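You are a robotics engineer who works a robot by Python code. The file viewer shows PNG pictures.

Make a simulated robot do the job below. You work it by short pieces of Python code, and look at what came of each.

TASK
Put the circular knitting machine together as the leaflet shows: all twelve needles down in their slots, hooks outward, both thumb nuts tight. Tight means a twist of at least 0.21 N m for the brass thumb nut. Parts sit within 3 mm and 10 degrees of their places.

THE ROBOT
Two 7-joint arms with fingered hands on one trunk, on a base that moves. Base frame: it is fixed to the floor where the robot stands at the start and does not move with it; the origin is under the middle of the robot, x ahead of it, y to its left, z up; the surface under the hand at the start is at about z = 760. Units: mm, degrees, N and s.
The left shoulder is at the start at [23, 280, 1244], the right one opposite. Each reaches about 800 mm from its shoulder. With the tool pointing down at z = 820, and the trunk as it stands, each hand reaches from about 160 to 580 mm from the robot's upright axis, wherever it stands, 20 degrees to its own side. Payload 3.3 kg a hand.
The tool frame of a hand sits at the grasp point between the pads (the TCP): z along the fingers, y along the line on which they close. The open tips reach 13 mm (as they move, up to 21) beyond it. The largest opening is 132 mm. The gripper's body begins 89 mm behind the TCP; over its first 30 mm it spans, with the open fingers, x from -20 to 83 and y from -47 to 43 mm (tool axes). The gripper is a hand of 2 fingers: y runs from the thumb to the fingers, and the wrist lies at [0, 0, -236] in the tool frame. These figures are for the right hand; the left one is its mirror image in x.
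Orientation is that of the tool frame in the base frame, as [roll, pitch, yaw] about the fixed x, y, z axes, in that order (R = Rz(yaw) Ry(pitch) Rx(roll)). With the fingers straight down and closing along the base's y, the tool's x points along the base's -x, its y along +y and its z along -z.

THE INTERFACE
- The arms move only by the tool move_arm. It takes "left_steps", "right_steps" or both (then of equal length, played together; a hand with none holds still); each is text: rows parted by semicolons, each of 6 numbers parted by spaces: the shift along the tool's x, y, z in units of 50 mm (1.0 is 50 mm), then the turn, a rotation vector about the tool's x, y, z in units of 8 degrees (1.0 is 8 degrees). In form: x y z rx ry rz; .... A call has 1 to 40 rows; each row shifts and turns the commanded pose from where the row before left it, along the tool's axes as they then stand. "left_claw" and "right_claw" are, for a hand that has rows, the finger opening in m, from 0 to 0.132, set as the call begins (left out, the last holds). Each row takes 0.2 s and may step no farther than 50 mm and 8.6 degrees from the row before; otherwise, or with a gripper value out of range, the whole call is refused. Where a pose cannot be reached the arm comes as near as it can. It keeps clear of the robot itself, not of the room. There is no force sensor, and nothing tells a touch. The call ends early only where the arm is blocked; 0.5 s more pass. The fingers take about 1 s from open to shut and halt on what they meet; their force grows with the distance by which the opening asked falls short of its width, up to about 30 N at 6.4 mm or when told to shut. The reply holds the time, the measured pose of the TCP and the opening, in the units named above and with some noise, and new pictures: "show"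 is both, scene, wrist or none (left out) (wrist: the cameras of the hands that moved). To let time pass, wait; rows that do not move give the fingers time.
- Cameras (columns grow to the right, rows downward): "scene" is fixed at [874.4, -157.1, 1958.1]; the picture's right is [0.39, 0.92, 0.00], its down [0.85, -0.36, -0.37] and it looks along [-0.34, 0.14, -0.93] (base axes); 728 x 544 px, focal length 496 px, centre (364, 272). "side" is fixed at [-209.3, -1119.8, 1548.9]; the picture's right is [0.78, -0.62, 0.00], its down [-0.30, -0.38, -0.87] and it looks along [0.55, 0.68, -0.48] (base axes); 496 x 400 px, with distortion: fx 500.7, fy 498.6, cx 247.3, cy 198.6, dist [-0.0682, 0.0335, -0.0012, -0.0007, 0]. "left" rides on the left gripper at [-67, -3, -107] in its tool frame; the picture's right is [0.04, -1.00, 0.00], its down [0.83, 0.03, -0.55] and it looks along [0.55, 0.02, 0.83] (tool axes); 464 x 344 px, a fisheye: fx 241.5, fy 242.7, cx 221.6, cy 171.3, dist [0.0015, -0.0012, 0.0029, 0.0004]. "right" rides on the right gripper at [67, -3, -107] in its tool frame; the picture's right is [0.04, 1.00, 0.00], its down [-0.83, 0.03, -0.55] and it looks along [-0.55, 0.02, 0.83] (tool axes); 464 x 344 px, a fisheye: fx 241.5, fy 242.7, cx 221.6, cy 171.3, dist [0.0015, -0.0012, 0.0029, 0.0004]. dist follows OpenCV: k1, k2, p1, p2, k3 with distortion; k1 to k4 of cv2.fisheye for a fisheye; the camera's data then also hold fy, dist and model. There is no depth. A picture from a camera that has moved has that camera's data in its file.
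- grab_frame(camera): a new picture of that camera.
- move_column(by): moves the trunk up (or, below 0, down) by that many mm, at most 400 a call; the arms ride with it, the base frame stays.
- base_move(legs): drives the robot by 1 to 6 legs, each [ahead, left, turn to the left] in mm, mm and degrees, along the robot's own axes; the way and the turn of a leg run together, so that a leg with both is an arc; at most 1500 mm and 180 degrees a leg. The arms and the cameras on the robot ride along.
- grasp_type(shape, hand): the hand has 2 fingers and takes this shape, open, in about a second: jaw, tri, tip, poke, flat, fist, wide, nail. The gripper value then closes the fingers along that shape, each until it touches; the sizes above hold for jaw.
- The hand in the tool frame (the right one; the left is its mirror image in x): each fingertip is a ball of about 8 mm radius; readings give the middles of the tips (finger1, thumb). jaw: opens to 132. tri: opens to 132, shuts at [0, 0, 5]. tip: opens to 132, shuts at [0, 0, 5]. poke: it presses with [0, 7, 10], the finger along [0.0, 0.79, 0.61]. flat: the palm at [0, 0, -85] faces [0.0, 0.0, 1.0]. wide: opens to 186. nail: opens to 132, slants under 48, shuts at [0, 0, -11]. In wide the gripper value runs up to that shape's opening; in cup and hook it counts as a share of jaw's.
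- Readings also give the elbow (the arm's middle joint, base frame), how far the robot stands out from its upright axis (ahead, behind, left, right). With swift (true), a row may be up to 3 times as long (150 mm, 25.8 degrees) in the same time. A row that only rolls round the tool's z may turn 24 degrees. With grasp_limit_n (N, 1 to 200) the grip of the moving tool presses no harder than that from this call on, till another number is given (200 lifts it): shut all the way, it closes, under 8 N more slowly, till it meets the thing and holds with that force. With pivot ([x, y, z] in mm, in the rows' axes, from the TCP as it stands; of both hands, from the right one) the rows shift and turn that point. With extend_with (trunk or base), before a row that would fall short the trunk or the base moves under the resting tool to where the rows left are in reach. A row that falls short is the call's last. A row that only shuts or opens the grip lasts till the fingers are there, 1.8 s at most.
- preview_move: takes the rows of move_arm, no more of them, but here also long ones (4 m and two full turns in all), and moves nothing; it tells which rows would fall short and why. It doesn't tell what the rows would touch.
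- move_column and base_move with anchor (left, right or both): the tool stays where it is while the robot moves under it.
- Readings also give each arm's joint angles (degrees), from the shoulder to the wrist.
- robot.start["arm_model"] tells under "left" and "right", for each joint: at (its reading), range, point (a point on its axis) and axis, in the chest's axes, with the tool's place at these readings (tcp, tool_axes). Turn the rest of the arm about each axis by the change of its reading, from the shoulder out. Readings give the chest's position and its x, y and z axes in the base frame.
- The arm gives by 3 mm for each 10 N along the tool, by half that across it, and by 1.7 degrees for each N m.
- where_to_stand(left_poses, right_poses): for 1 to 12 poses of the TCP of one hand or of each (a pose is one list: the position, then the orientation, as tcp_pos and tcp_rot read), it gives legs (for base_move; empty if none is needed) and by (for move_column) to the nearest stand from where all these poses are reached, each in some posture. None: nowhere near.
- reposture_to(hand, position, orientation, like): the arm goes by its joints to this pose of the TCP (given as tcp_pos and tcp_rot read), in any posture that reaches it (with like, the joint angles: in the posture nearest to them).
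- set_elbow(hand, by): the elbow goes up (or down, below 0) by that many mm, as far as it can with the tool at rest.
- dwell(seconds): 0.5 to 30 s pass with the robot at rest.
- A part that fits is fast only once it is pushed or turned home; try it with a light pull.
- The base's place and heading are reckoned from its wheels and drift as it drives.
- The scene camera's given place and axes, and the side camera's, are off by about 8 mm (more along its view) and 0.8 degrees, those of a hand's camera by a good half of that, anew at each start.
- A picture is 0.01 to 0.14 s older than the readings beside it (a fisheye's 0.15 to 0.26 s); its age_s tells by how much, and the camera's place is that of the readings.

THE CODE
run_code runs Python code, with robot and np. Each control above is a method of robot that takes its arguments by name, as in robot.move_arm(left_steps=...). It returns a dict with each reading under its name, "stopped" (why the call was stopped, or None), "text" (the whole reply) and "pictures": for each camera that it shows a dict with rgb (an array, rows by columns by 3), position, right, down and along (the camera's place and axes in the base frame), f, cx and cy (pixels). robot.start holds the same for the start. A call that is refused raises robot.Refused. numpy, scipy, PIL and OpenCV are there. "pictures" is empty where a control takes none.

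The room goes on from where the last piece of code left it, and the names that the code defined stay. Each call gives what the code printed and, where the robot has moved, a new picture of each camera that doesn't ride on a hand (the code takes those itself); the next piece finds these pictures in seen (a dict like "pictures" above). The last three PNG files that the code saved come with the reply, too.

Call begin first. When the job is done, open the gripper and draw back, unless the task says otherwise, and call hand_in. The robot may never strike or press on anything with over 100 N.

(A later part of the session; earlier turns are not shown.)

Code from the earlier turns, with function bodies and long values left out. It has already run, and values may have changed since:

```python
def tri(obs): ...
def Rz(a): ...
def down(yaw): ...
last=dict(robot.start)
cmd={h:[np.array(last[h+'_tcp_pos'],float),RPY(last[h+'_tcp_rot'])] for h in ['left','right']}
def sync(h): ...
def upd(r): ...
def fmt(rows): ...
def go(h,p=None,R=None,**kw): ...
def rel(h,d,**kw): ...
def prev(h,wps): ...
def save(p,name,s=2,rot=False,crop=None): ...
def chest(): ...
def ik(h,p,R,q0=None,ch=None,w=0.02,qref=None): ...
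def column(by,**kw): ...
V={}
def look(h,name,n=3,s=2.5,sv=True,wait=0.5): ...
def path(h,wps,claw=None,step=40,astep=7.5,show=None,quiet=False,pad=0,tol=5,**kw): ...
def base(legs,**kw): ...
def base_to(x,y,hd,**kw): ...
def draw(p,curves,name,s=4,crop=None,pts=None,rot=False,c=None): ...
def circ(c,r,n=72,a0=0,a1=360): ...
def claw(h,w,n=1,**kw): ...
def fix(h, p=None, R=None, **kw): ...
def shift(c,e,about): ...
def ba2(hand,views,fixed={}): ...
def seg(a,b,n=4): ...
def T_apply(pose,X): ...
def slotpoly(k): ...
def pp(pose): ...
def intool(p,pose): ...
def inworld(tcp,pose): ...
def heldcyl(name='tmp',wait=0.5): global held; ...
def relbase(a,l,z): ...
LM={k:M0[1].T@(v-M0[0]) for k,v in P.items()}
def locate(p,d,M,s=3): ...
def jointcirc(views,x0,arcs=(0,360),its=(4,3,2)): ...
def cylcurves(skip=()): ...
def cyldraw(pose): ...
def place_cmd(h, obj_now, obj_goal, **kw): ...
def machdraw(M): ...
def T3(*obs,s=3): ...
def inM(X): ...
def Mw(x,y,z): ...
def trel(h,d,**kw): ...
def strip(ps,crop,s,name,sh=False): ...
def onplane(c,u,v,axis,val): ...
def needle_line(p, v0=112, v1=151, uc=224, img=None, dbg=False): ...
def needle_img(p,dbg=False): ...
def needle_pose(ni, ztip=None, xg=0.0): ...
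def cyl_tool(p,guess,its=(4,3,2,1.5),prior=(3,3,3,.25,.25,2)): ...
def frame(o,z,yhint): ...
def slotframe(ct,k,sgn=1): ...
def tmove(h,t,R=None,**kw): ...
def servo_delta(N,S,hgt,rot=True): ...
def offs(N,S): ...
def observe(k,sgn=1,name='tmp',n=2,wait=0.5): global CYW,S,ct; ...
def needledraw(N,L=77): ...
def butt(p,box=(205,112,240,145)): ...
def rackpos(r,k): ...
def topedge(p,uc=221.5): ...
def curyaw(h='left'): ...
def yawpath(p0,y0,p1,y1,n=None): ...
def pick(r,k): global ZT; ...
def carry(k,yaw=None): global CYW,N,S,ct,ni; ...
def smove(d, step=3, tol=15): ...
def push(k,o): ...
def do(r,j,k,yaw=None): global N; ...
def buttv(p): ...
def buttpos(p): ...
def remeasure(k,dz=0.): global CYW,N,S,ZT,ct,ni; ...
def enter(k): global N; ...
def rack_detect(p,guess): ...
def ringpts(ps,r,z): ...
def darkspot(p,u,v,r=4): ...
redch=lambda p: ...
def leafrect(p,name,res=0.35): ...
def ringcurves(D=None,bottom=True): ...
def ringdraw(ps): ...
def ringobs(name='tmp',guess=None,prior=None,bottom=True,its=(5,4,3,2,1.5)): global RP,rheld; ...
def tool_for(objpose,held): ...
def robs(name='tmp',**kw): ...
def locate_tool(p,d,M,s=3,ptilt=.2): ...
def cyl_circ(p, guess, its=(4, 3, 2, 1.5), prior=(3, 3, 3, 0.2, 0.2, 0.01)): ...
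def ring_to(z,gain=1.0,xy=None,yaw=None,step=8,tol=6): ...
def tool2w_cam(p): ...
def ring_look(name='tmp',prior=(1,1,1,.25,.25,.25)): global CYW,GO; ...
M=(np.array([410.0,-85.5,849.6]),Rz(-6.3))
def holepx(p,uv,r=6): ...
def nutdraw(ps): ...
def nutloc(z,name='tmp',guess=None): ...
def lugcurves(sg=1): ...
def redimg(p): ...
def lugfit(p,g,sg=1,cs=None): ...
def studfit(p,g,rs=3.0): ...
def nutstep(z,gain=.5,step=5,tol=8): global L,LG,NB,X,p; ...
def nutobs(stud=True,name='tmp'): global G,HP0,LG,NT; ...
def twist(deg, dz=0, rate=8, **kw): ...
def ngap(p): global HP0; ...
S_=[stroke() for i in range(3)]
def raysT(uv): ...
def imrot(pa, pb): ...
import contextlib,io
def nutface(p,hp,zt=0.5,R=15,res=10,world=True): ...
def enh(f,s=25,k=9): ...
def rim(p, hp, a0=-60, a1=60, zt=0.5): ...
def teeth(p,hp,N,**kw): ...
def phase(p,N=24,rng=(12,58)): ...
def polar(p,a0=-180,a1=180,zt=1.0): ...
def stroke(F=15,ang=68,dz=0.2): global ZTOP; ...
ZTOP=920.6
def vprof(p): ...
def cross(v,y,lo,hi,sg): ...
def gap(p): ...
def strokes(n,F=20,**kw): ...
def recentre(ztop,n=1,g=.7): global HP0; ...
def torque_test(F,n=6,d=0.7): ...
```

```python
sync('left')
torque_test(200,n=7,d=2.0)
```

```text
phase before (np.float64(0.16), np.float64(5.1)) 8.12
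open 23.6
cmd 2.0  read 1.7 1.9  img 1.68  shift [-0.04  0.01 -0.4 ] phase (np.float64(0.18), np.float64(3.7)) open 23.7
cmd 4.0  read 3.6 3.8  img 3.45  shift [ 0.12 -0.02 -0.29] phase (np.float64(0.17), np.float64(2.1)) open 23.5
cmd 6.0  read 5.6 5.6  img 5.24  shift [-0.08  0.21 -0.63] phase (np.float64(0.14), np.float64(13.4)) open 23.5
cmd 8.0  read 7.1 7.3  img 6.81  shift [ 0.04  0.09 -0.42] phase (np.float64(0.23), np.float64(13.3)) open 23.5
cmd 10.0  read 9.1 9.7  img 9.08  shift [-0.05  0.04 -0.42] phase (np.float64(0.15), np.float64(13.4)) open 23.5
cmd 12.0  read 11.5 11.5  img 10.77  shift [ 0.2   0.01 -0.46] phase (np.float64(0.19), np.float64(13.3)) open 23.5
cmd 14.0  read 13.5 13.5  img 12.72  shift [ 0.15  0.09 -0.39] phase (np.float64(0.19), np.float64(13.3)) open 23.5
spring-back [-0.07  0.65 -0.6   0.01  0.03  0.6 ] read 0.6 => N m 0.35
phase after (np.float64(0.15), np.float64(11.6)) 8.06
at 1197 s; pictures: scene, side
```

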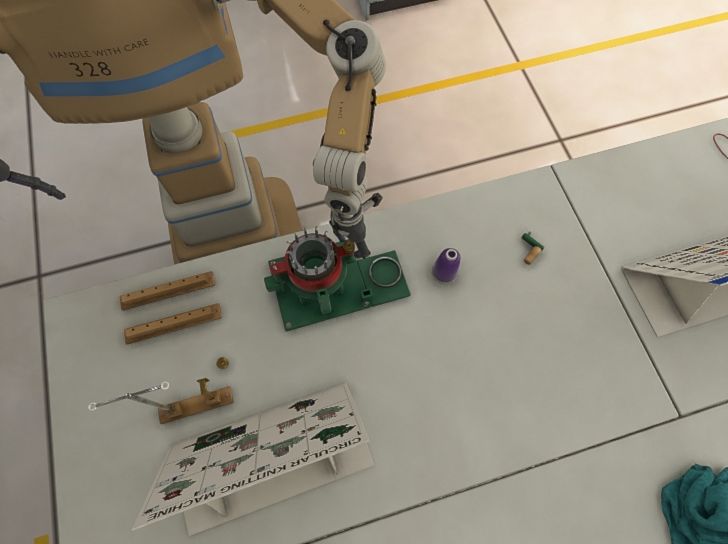

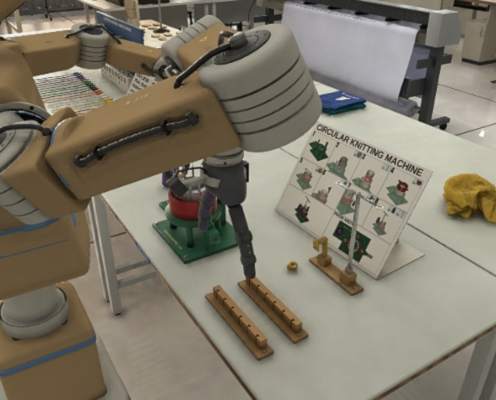

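```python
sync('left')
torque_test(200,n=4,d=3.0)
```

```text
phase before (np.float64(0.15), np.float64(11.5)) 8.07
open 22.9
cmd 3.0  read 2.7 2.7  img 2.48  shift [ 0.06  0.3  -0.29] phase (np.float64(0.17), np.float64(8.4)) open 22.9
cmd 6.0  read 5.5 5.6  img 5.07  shift [ 0.11 -0.12 -0.74] phase (np.float64(0.12), np.float64(6.2)) open 22.9
cmd 9.0  read 8.4 8.3  img 7.85  shift [ 0.04  0.01 -0.72] phase (np.float64(0.18), np.float64(2.3)) open 22.9
cmd 12.0  read 11.5 11.5  img 10.74  shift [ 0.2   0.21 -0.68] phase (np.float64(0.23), np.float64(0.2)) open 22.9
spring-back [-0.26 -0.09 -1.34  0.06  0.03  0.56] read 0.3 => N m 0.33
phase after (np.float64(0.17), np.float64(13.2)) 7.93
at 1208 s; pictures: scene, side
```

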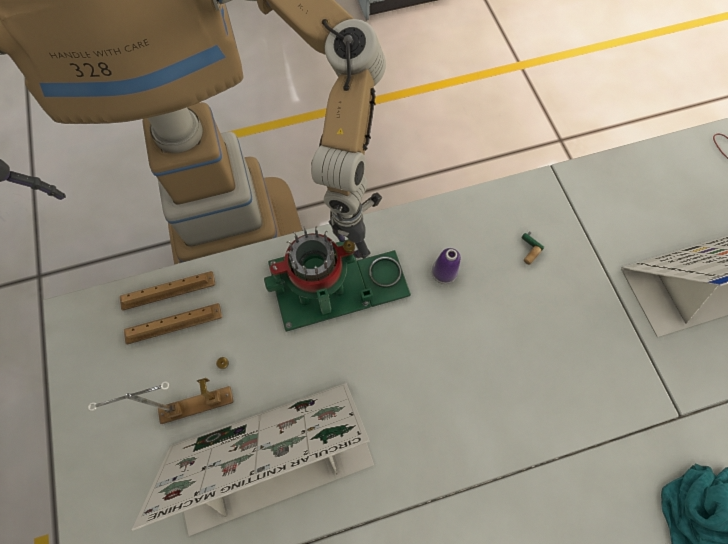

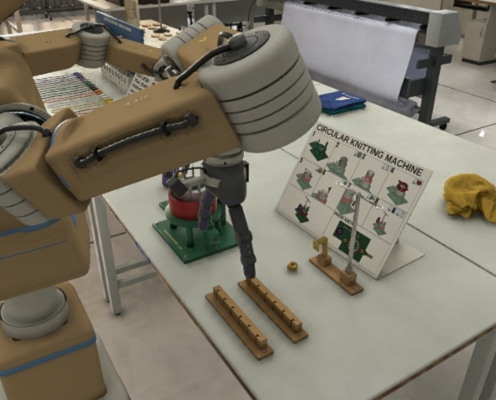

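```python
sync('left');twist(25,0);sync('left')
rel('left',[0,0,30],step=10);rel('left',[0,15,80],step=25)
n2=T_apply(M,LM['n2'][None])[0];STR=T_apply(M,np.array([[0,-87.15,64.5]]))[0];print(n2,STR)
c0,A0=chest();b0=np.array(last['robot x, y, heading']);print(c0,b0)
def chest_at(x,y,hd,z):
    R=Rz(hd-b0[2]);o=R@(c0-[b0[0],b0[1],0]);return (np.array([x+o[0],y+o[1],z]),R@A0)
for st in [(-70,-545,-12,1297),(-70,-545,-12,1260),(-60,-480,-12,1260),(-40,-440,-12,1260)]:
    ch=chest_at(*st);print(st)
    for P,yw in ((n2,83.7),(n2+[0,0,220],83.7),(STR+[0,0,6],83.7+34),(STR+[0,0,6],83.7-34),(STR+[0,0,90],83.7)):
        q,e=ik('left',P,down(yw),q0=[90,30,-118,60,-60,15,100],ch=ch);print('   ',q.round(0),round(e,1))
```

```text
twist 25 yaw -96.1 err(tool) [0.04 0.29 0.2 ] lag [0.1 0.1 0.2] open 36.6 [[0.7, 26.1, 4.8], [-0.3, -25.7, 4.7]] 
left pos [420.    2.4 948.9] rot [-179.8   -0.2  -96. ] err [-1.1  2.1 -0.9] aerr [-0.02 -0.2   0.1 ] open 36.6 q [  97.   33. -115.   71.  -71.   12.  -50.] t 1210.2
left pos [ 421.5   17.9 1029.2] rot [-179.8   -0.2  -96. ] err [ 0.4  2.6 -0.6] aerr [-0.02 -0.2   0.1 ] open 36.4 q [ 111.   34. -122.   75.  -74.   22.  -50.] t 1211.5
[ 522.06 -369.62  775.71] [ 400.44 -172.12  914.1 ]
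[ -77.1 -281.4 1297.1] [ -84.8 -278.2   -6.6]
(-70, -545, -12, 1297)
    [  68.    3. -147.   15.  -34.   37.  145.] 26.5
    [  99.    4. -146.   32.  -61.   50.  133.] 0.0
    [  91.   59. -110.   84.  -71.    2.  156.] 0.0
    [  94.   58. -115.   85.  -68.    4.   89.] 0.0
    [ 115.   58. -127.   91.  -75.   13.  126.] 0.0
(-70, -545, -12, 1260)
    [  73.    2. -147.   17.  -39.   40.  142.] 17.4
    [ 102.    3. -147.   31.  -66.   54.  129.] 0.6
    [ 101.   59. -116.   88.  -73.    6.  158.] 0.0
    [ 104.   58. -121.   88.  -71.    8.   91.] 0.0
    [ 124.   56. -132.   92.  -76.   17.  127.] 0.0
(-60, -480, -12, 1260)
    [  73.   -4. -147.   17.  -40.   38.  148.] 21.3
    [ 102.   -4. -147.   31.  -64.   54.  138.] 2.7
    [ 101.   53. -115.   95.  -73.    5.  172.] 0.0
    [ 104.   52. -121.   96.  -69.    6.  105.] 0.0
    [ 122.   50. -129.  100.  -74.   17.  141.] 0.0
(-40, -440, -12, 1260)
    [  73.   -8. -147.   18.  -41.   38.  151.] 19.1
    [ 104.   -8. -147.   35.  -61.   54.  147.] 0.0
    [ 86.  52. -92.  96. -84.  -1. 172.] 12.1
    [ 104.   48. -121.  103.  -68.    4.  116.] 0.0
    [ 122.   47. -126.  107.  -72.   16.  152.] 0.0
at 1211 s; pictures: scene, side
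```

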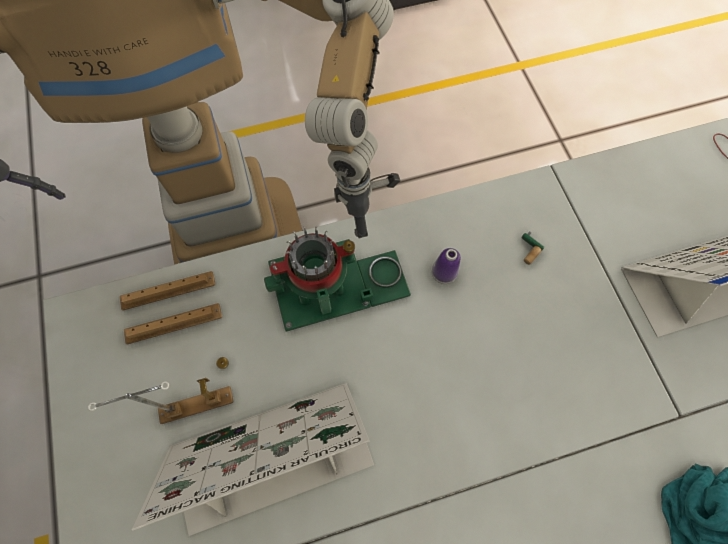

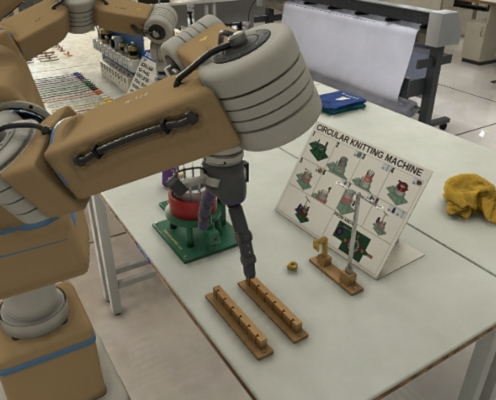

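```python
ch=chest_at(30,-415,-6.6,1297)
for P,yw in ((n2,83.7),(n2+[0,0,220],83.7),(n2,30)):
    q,e=ik('left',P,down(yw),q0=[90,30,-118,60,-60,15,100],ch=ch);print('   ',q.round(0),round(e,1))
base_to(30,-415,-6.6)
P0=cmd['left'][0]
wps=yawpath(P0,-96.3,np.array([500,-250,1000]),83.7)+[(n2+[0,0,130],down(83.7))]
r=prev('left',wps)
```

```text
[  68.  -17. -147.   18.  -42.   32.  154.] 15.6
    [ 101.   -8. -122.   48.  -71.   30.  149.] 0.0
    [  68.  -17. -147.   18.  -42.   32.  100.] 15.6
None [] [29.0, -415.8, -6.9] [532.0, 291.0, 496.0, 533.0]
left pos [ 537.  -119.4 1028.5] rot [-179.9   -0.1  -96. ] err [0. 0. 0.] aerr [0. 0. 0.] open 36.4 q [ 111.   34. -122.   75.  -74.   21.  -50.] t 1213.5
right pos [ 282.7 -718.9 1099.5] rot [180.   -0.2 173.3] err [0. 0. 0.] aerr [0. 0. 0.] open 131.8 q [ 123.   45. -100.  136.  -83.   25.   90.] t 1213.5
every row is in reach
left fingertips at the last pose, as now bent (base frame): [[548.0, -372.0, 901.0], [496.0, -366.0, 902.0]]
at 1214 s; pictures: scene, side
```

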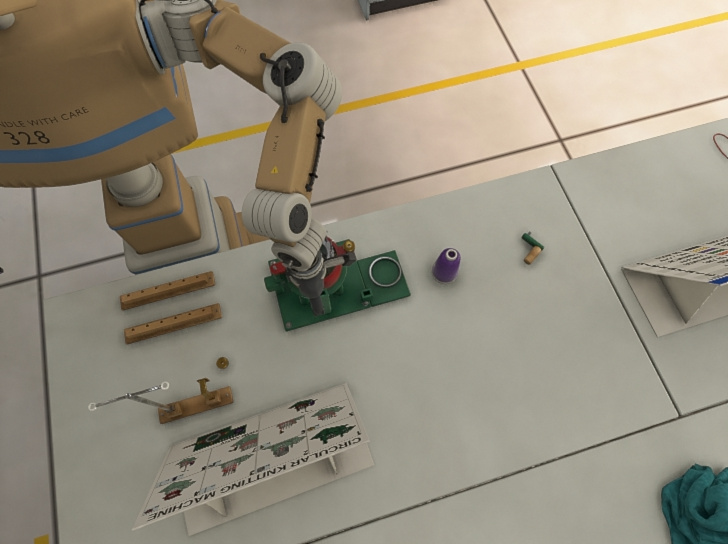

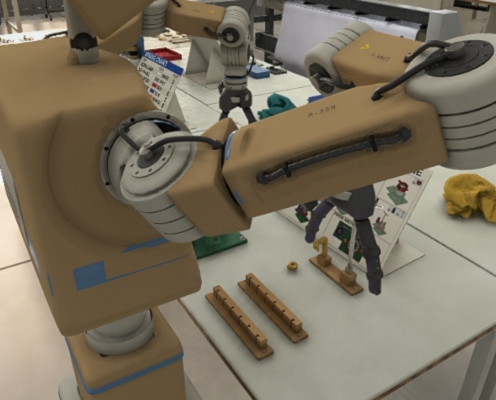

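```python
path('left',yawpath(P0,-96.3,np.array([500,-300,1040]),-30),claw=45)
column(-75)
prev('left',[(n2+[0,0,110],down(-30)),(n2,down(-30))])
go('left',n2+[0,0,110],down(-30),step=25)
p=look('left','n2a',s=3)
```

```text
left pos [ 498.7 -301.3 1040.6] rot [179.9   0.2 -29.9] err [-1.3 -1.3  0.6] aerr [0.01 0.22 0.1 ] open 45.4 q [ 112.   11. -117.   79.  -71.   25.   44.] t 1216.7
None [41.7, -418.9, 1220.8] [[0.9929, -0.1169, -0.0227], [0.1169, 0.9931, 0.0007], [0.0225, -0.0034, 0.9997]] [-503.0, 258.0]
left pos [ 498.7 -299.7  966. ] rot [179.9   0.1 -29.9] err [0. 0. 0.] aerr [0. 0. 0.] open 45.5 q [ 105.   13. -103.   76.  -84.   15.   39.] t 1218.2
right pos [ 281.4 -721.1 1025. ] rot [179.9   0.  173.3] err [0. 0. 0.] aerr [0. 0. 0.] open 131.8 q [123.  46. -99. 137. -84.  25.  91.] t 1218.2
every row is in reach
left fingertips at the last pose, as now bent (base frame): [[508.0, -396.0, 769.0], [539.0, -343.0, 770.0]]
left pos [ 522.8 -370.7  885.1] rot [-179.9   -0.2  -30.1] err [ 0.74 -1.08 -0.61] aerr [-0.01 -0.22 -0.1 ] open 45.5 q [  97.   -7. -120.   50.  -69.   24.   36.] t 1220.3
at 1221 s; pictures: scene, side, n2a.png
```

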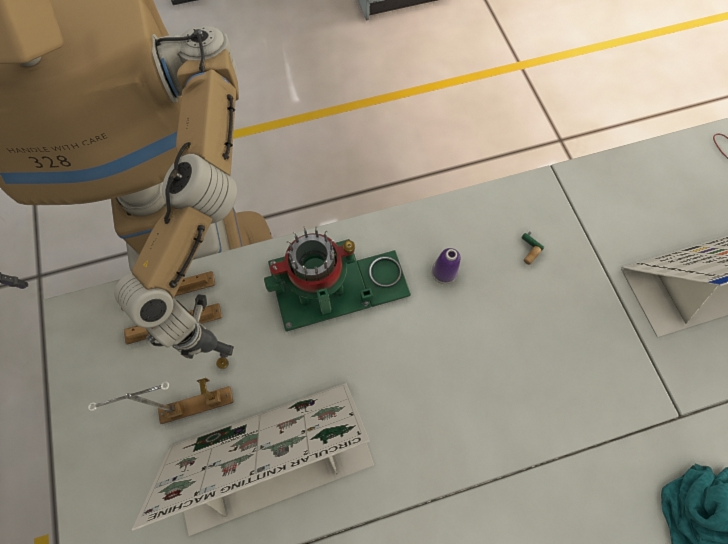

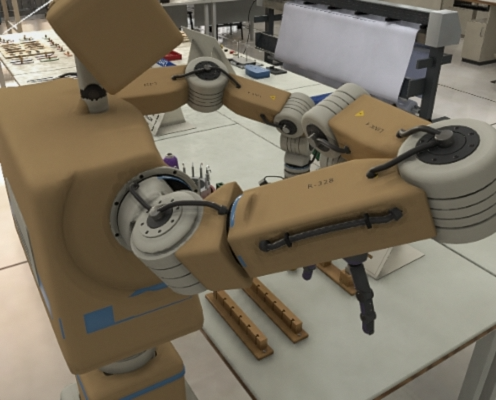

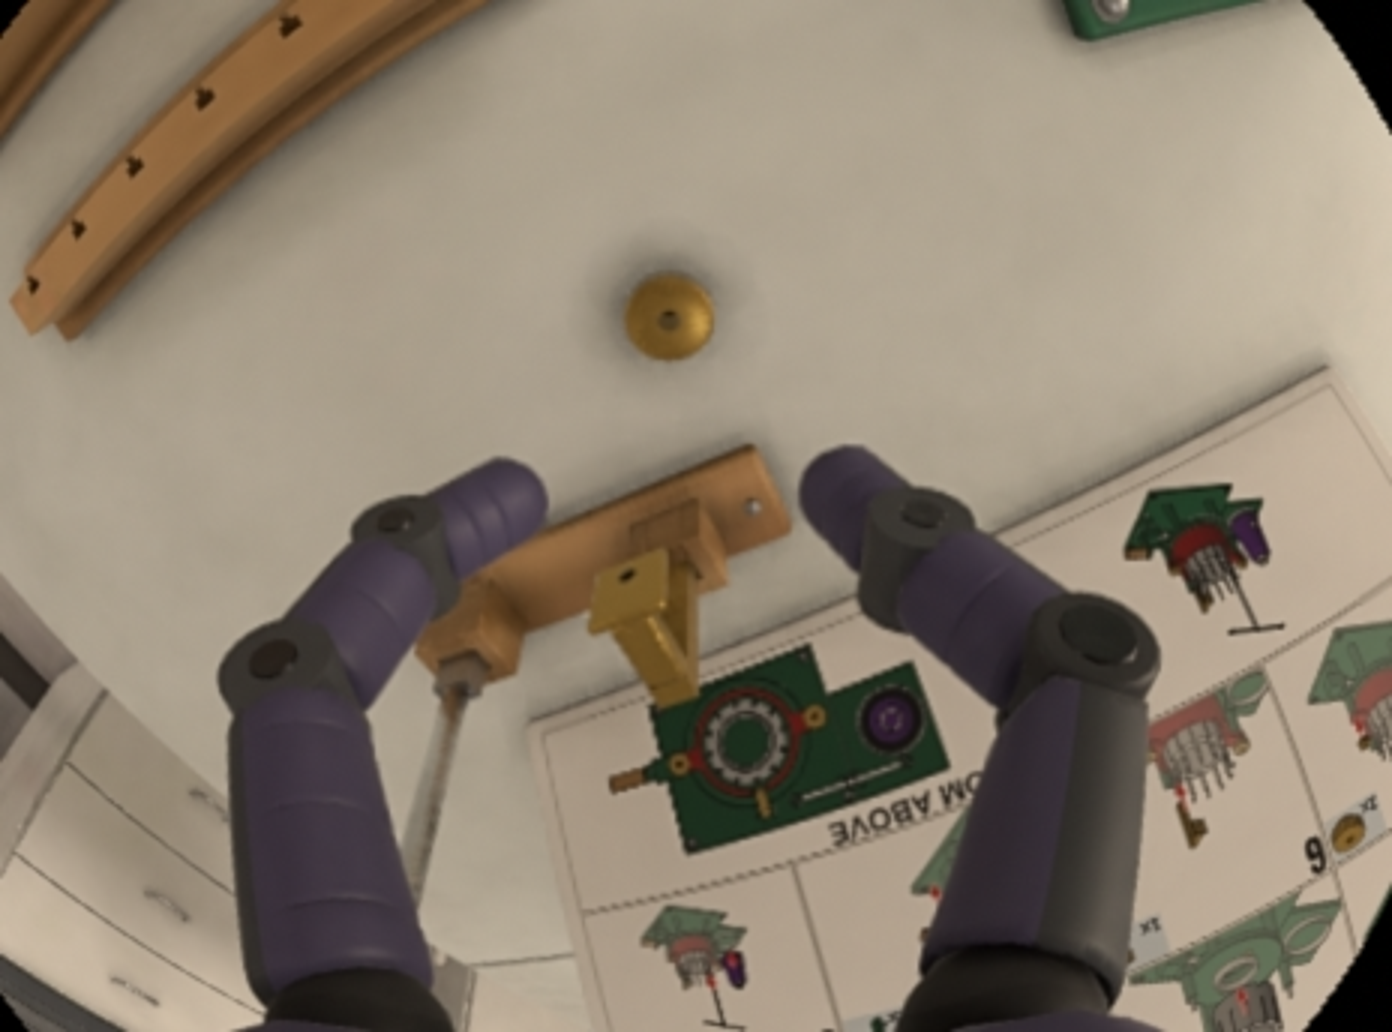

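```python
N2=n2.copy()
go('left',n2+[0,0,55],step=20)
p,X,t=nutloc(775.5,'n2b',guess=N2);save(p,'a',3)
print(tri([(tool2w_cam(V['n2a']),628/3,575/3),(tool2w_cam(V['n2a']),628/3,575/3+.01)])[0] if 0 else '')
```

```text
left pos [ 521.2 -368.8  830. ] rot [-180.    -0.1  -30.1] err [-0.86  0.82 -0.71] aerr [-0.05 -0.09 -0.1 ] open 45.5 q [  89.  -10. -124.   42.  -64.   23.   34.] t 1221.9
nut [ 523.28 -370.79  775.5 ] tool [ 2.47  0.74 54.51] [[0.7, 29.9, 4.9], [-0.5, -31.3, 4.0]]
at 1222 s; pictures: scene, side, a.png
```

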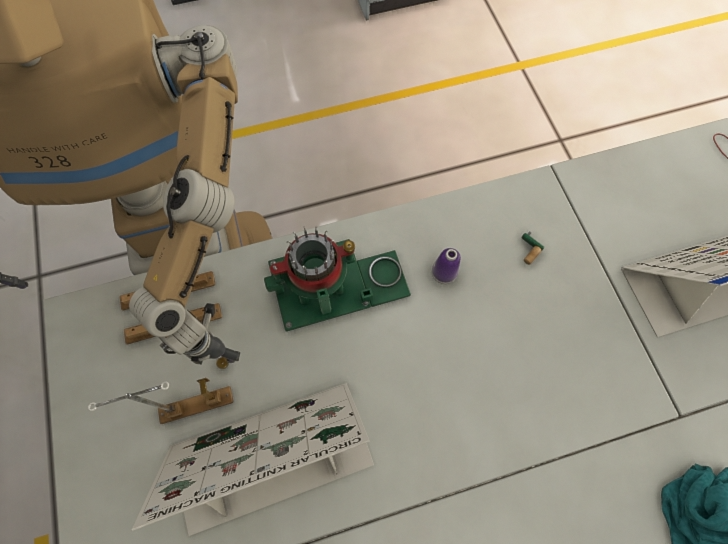

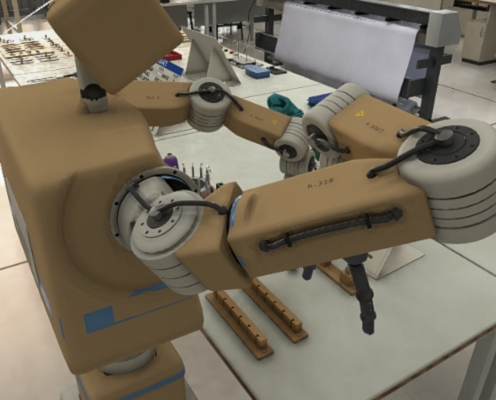

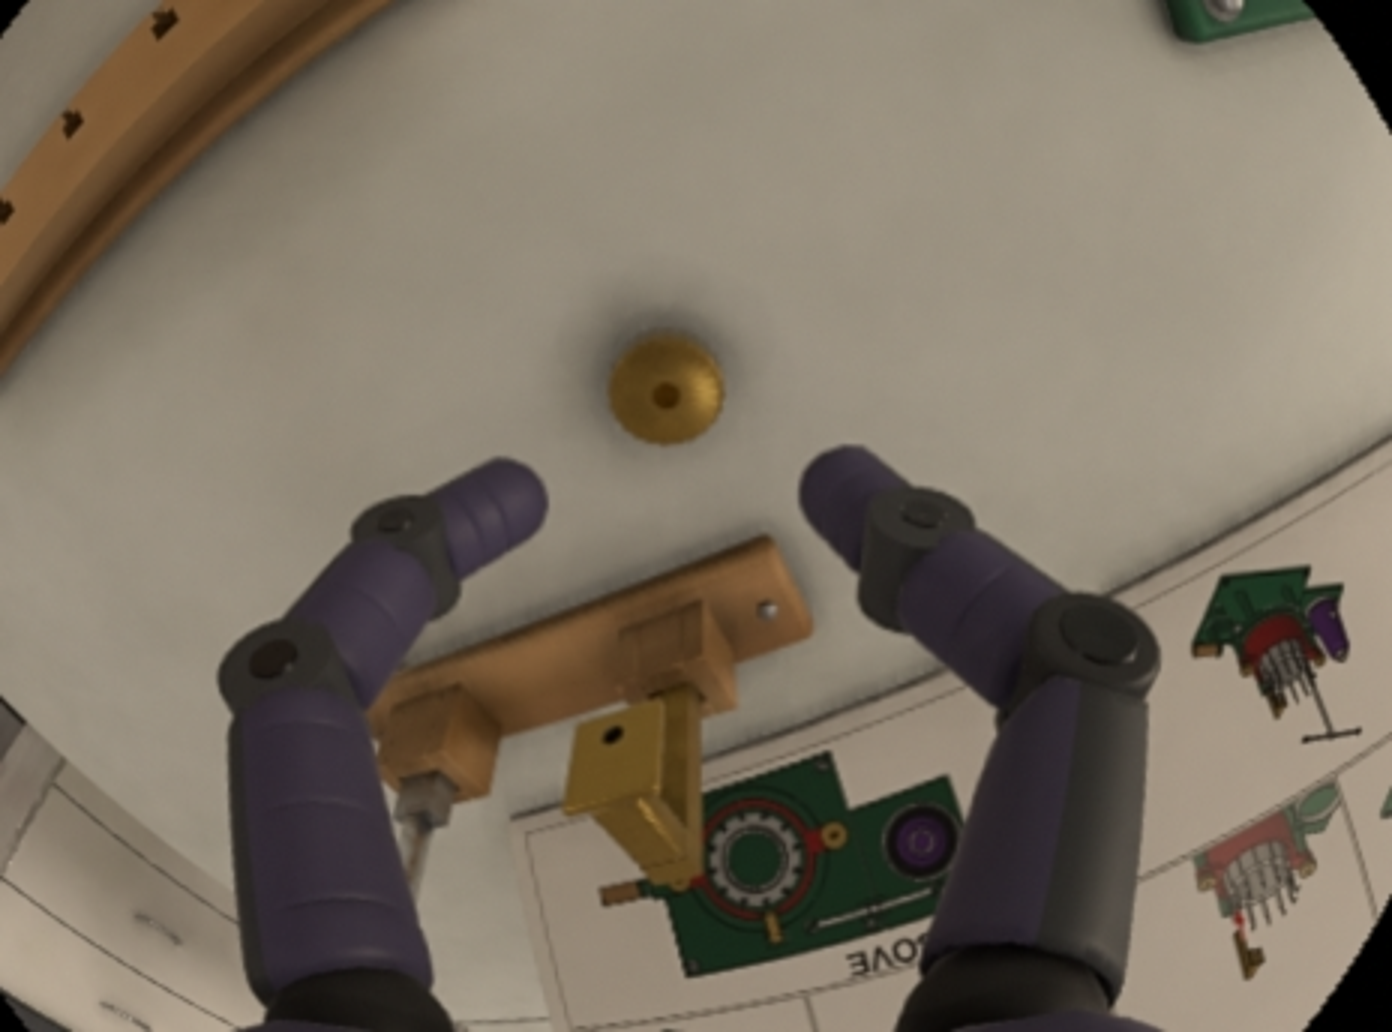

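```python
def T3w(*obs): 
    X,res=tri([(tool2w_cam(V[k]),(U+.5)/3-.5,(W+.5)/3-.5) for k,U,W in obs]);print(X.round(1),np.round(res,1).tolist());return X
T3w(('n2a',628,575),('n2b',612,735));T3w(('n2a',663,608),('n2b',655,790));T3w(('n2a',590,632),('n2b',565,808));T3w(('n2a',754,508),('n2b',768,609))
T3w(('n2a',669,320),('n2b',666,395))
N2=X.copy()
fix('left',N2+[0,0,20],down(-30),step=12)
p,X,t=nutloc(775.5,'n2c',guess=N2);save(p,'a',3)
```

```text
[ 564.4 -410.6  830.5] [[-0.5, -0.1], [0.6, 0.1]]
[ 567.8 -401.1  846.9] [[-0.6, -0.0], [0.7, 0.0]]
[ 565.6 -423.2  845.5] [[-0.6, -0.1], [0.7, 0.1]]
[ 608.2 -385.7  760.6] [[-0.1, 0.0], [0.1, -0.0]]
[ 528.6 -373.9  761. ] [[-0.2, -0.0], [0.2, 0.0]]
left pos [ 524.7 -373.4  795.2] rot [-179.9    0.   -29.9] err [ 1.42 -2.61 -0.3 ] aerr [ 0.09 -0.05  0.1 ] open 45.5 q [  83.  -15. -132.   30.  -60.   29.   32.] t 1224.0
nut [ 524.46 -372.52  775.5 ] tool [-0.87 -0.46 19.9 ] [[0.7, 29.9, 4.9], [-0.5, -31.3, 4.0]]
at 1225 s; pictures: scene, side, a.png
```

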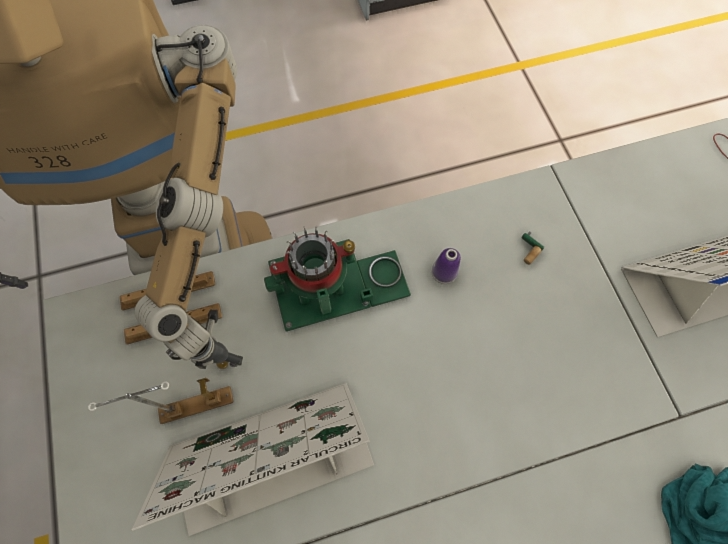

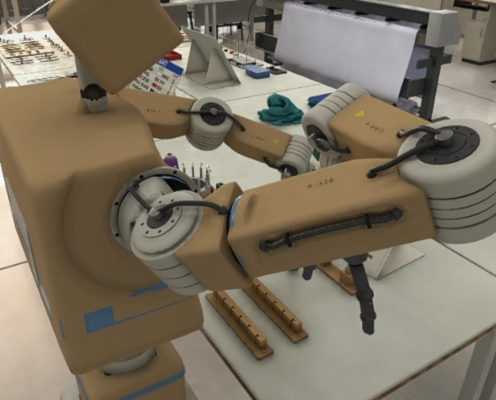

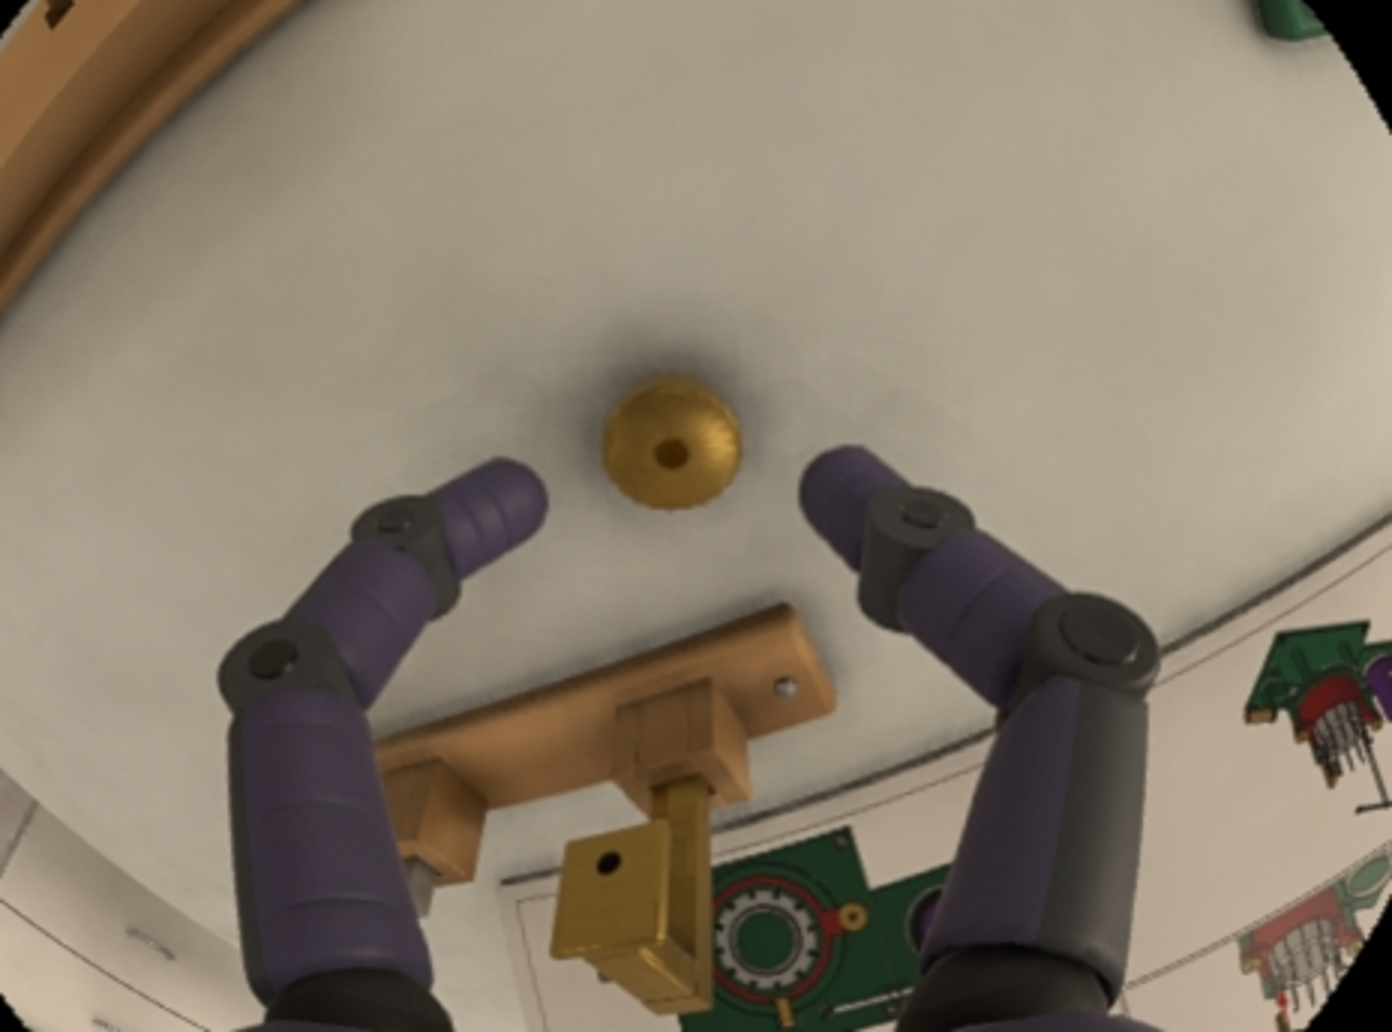

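```python
N2=X.copy()
trel('left',[(t[0]+.4)*.6,t[1]*.6,t[2]+0.2],step=5)
p,X,t=nutloc(775.5,'n2d',guess=N2);draw(p,nutdraw((X,np.eye(3))),'a',s=8,crop=(150,110,300,220),c=tool2w_cam(p))
```

```text
left pos [ 524.6 -371.1  775. ] rot [-179.9    0.1  -30. ] err [ 1.42 -0.69 -0.4 ] aerr [ 0.14  0.04 -0.  ] open 45.5 q [  80.  -17. -140.   26.  -55.   34.   36.] t 1226.0
nut [ 524.19 -370.81  775.5 ] tool [-0.44  0.27 -0.5 ] [[0.7, 29.9, 4.9], [-0.5, -31.3, 4.0]]
at 1226 s; pictures: scene, side, a.png
```

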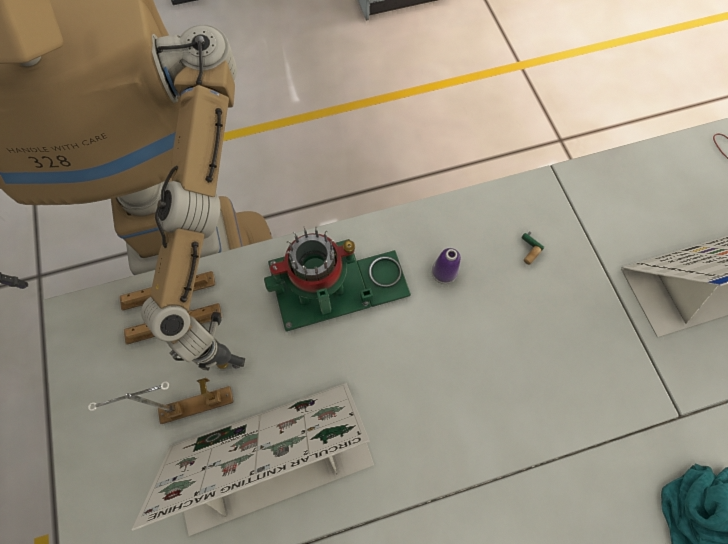

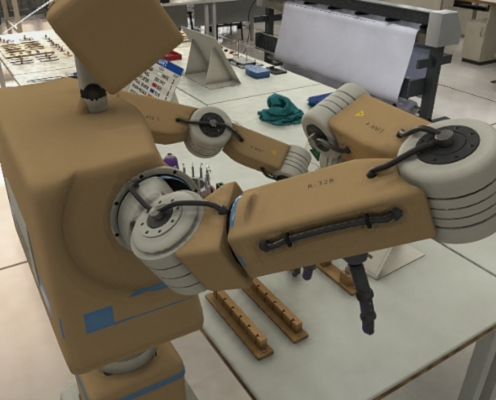

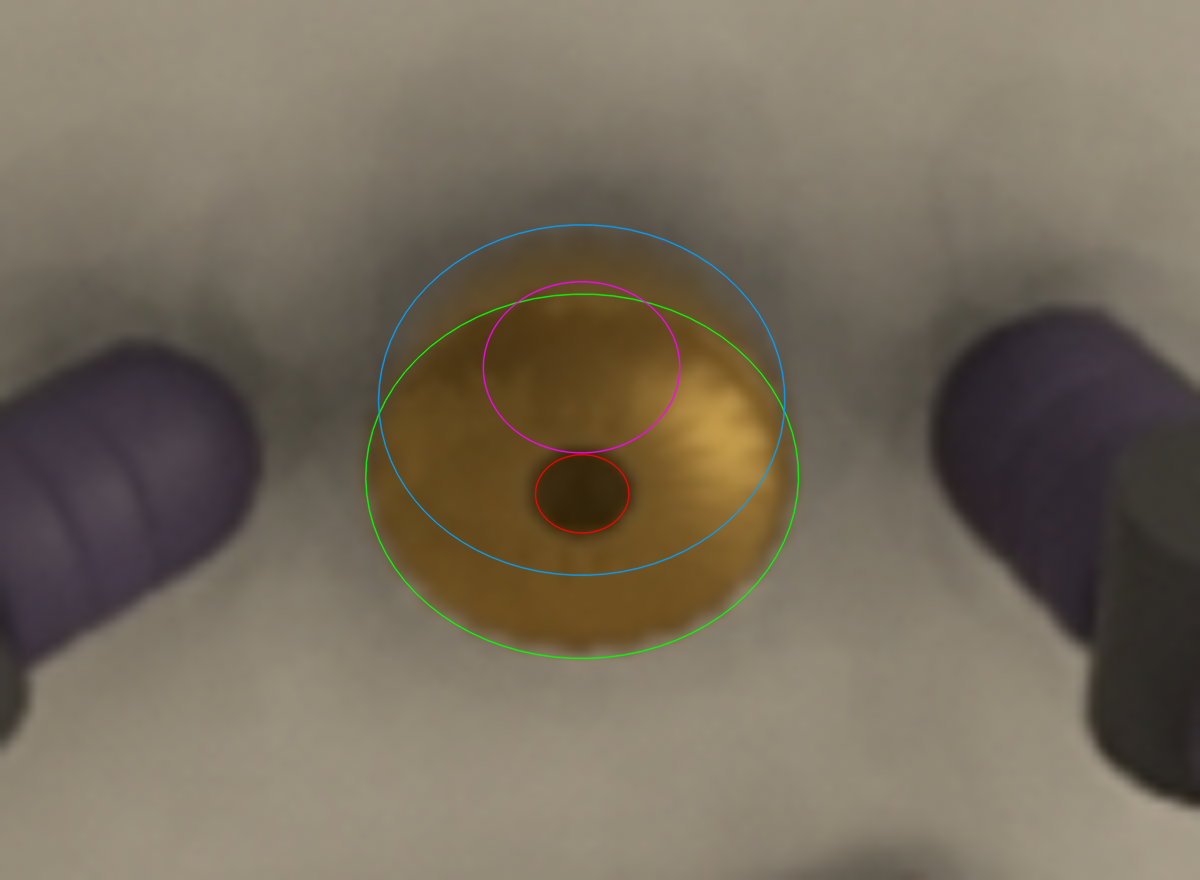

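```python
p0=p
claw('left',33,2)
claw('left',0,1,grasp_limit_n=5)
p1,X,t=nutloc(775.5,guess=N2)
claw('left',0,2,grasp_limit_n=15)
p2,X,t=nutloc(775.5,guess=N2)
rel('left',[0,0,20],step=6)
p3=look('left','tmp',sv=False,n=2)
NT=t.copy();HP0=holepx(p3,(222.5,171.5));print(HP0)
strip([p0,p1,p2,p3],(178,125,268,205),4,'a')
rel('left',[0,0,100],step=20)
```

```text
open 33.8 [[-0.1, 26.6, 6.2], [-0.2, -25.8, 4.8]]  
open 22.1 [[-0.3, 20.0, 5.0], [0.1, -19.8, 4.6]]  
nut [ 524.25 -370.24  775.5 ] tool [-0.62 -0.18 -0.7 ] [[-0.3, 20.0, 5.0], [0.1, -19.8, 4.6]]
open 22.2 [[0.0, 19.1, 4.8], [-0.5, -17.9, 4.2]]  
nut [ 524.41 -370.96  775.5 ] tool [-0.13  0.37 -0.7 ] [[0.0, 19.1, 4.8], [-0.5, -17.9, 4.2]]
left pos [ 525.2 -370.5  795.8] rot [-179.9    0.   -29.9] err [ 2.02 -0.09  0.4 ] aerr [ 0.09 -0.05  0.1 ] open 21.8 q [  84.  -15. -134.   32.  -59.   30.   34.] t 1231.4
[221.98 172.07]
left pos [ 523.7 -372.1  895.2] rot [-180.     0.1  -29.9] err [ 0.52 -1.69 -0.2 ] aerr [0.05 0.09 0.1 ] open 21.8 q [  98.   -8. -121.   48.  -70.   26.   35.] t 1233.9
at 1234 s; pictures: scene, side, a.png
```

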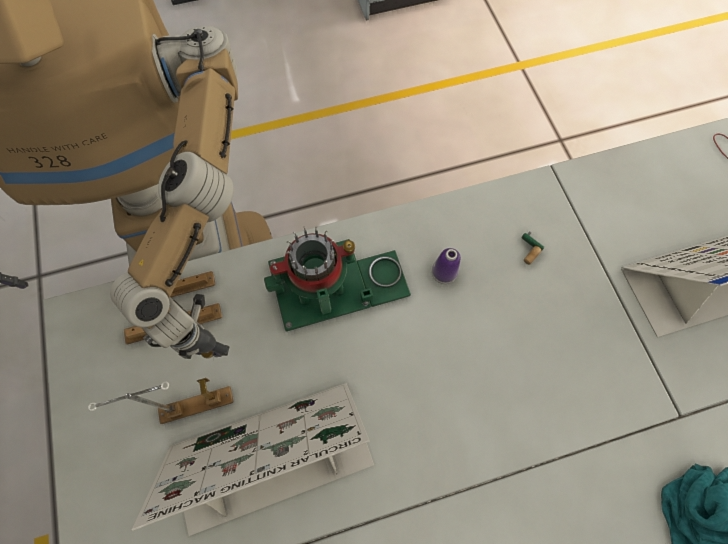

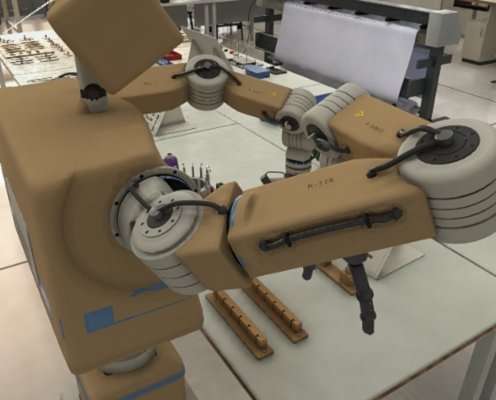

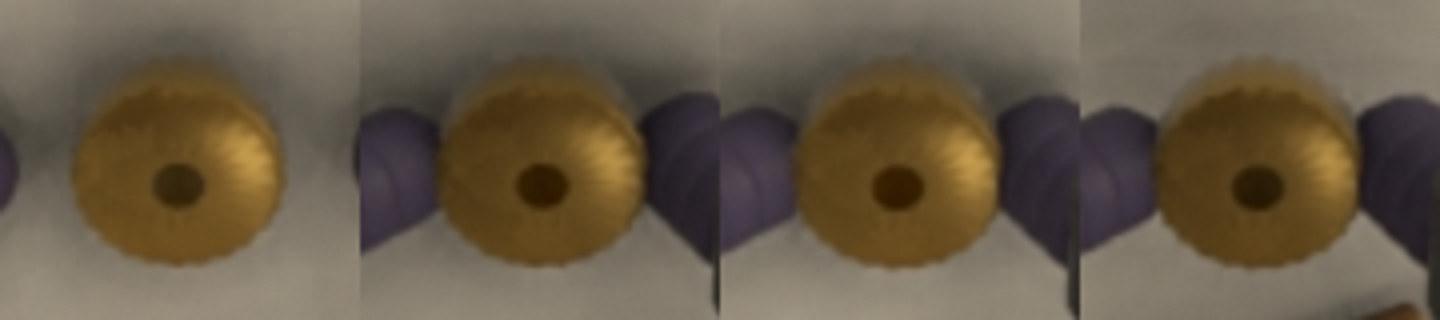

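```python
column(80)
go('left',np.array([490,-270,1005]),down(20),step=25)
x0,y0,h0=last['robot x, y, heading'];d=Rz(-h0)@np.array([-70-x0,-545-y0,0])
base([[float(d[0]),0,0],[0,float(d[1]),0],[0,0,float(-12-h0)]])
Y0=83.7;SG=-1
wps=[(STR+[0,-40,85],down(Y0)),(STR+[0,0,65],down(Y0))]
r=prev('left',wps)
```

```text
None [38.3, -418.1, 1305.6] [[0.9931, -0.1169, -0.0102], [0.1169, 0.9931, 0.0013], [0.0099, -0.0025, 0.9999]] [-587.0, 174.0]
left pos [ 524.4 -371.6  974.4] rot [-180.     0.1  -29.9] err [0. 0. 0.] aerr [0. 0. 0.] open 21.8 q [  92.  -10. -110.   36.  -80.   17.   24.] t 1235.5
right pos [ 280.4 -718.9 1102.6] rot [179.9  -0.2 173.3] err [0. 0. 0.] aerr [0. 0. 0.] open 131.8 q [121.  45. -99. 136. -83.  24.  91.] t 1235.5
left pos [ 490.2 -268.  1007.1] rot [-179.8    0.    20. ] err [0.2 2.  2.1] aerr [ 0.19  0.07 -0.  ] open 21.8 q [ 104.   19. -112.   84.  -74.   14.   92.] t 1237.9
None [] [-64.0, -547.3, -11.8] [484.0, 282.0, 421.0, 532.0]
left pos [ 402.3 -442.3 1006.6] rot [-179.9    0.1   14.9] err [0. 0. 0.] aerr [0. 0. 0.] open 21.8 q [ 104.   19. -112.   84.  -74.   14.   92.] t 1240.6
right pos [ 155.3 -871.7 1103.9] rot [180.   -0.2 168.2] err [0. 0. 0.] aerr [0. 0. 0.] open 131.8 q [121.  46. -99. 136. -84.  24.  90.] t 1240.6
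every row is in reach
left fingertips at the last pose, as now bent (base frame): [[420.0, -173.0, 973.0], [383.0, -169.0, 974.0]]
at 1241 s; pictures: scene, side
```

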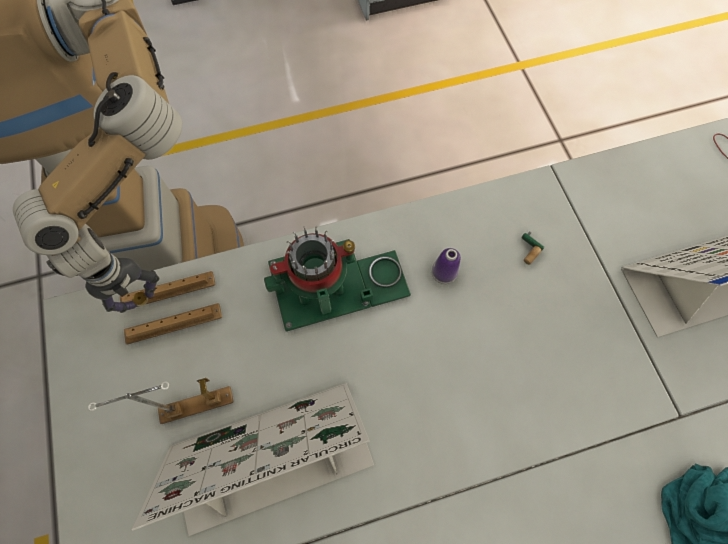

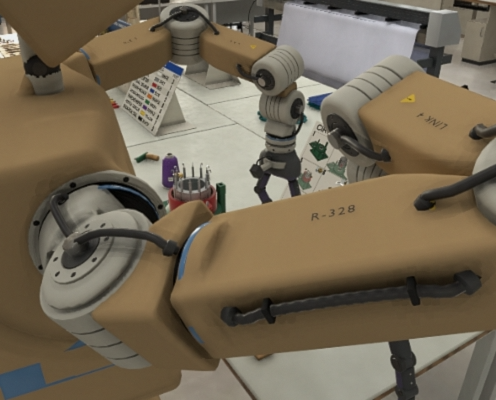

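```python
path('left',wps,step=25)
p=look('left','s3',sv=False);c=tool2w_cam(p)
draw(p,[circ(STR-[0,0,3],3),circ(STR-[0,0,11],3)],'a',s=3,c=c)
print(holepx(p,HP0))
```

```text
left pos [ 399.8 -169.9  976.9] rot [-179.8   -0.1   83.6] err [-0.64  2.22 -2.2 ] aerr [ 0.12  0.19 -0.1 ] open 21.8 q [ 106.   59. -120.   90.  -74.    8.  125.] t 1244.1
[222.25 172.2 ]
at 1245 s; pictures: scene, side, a.png
```

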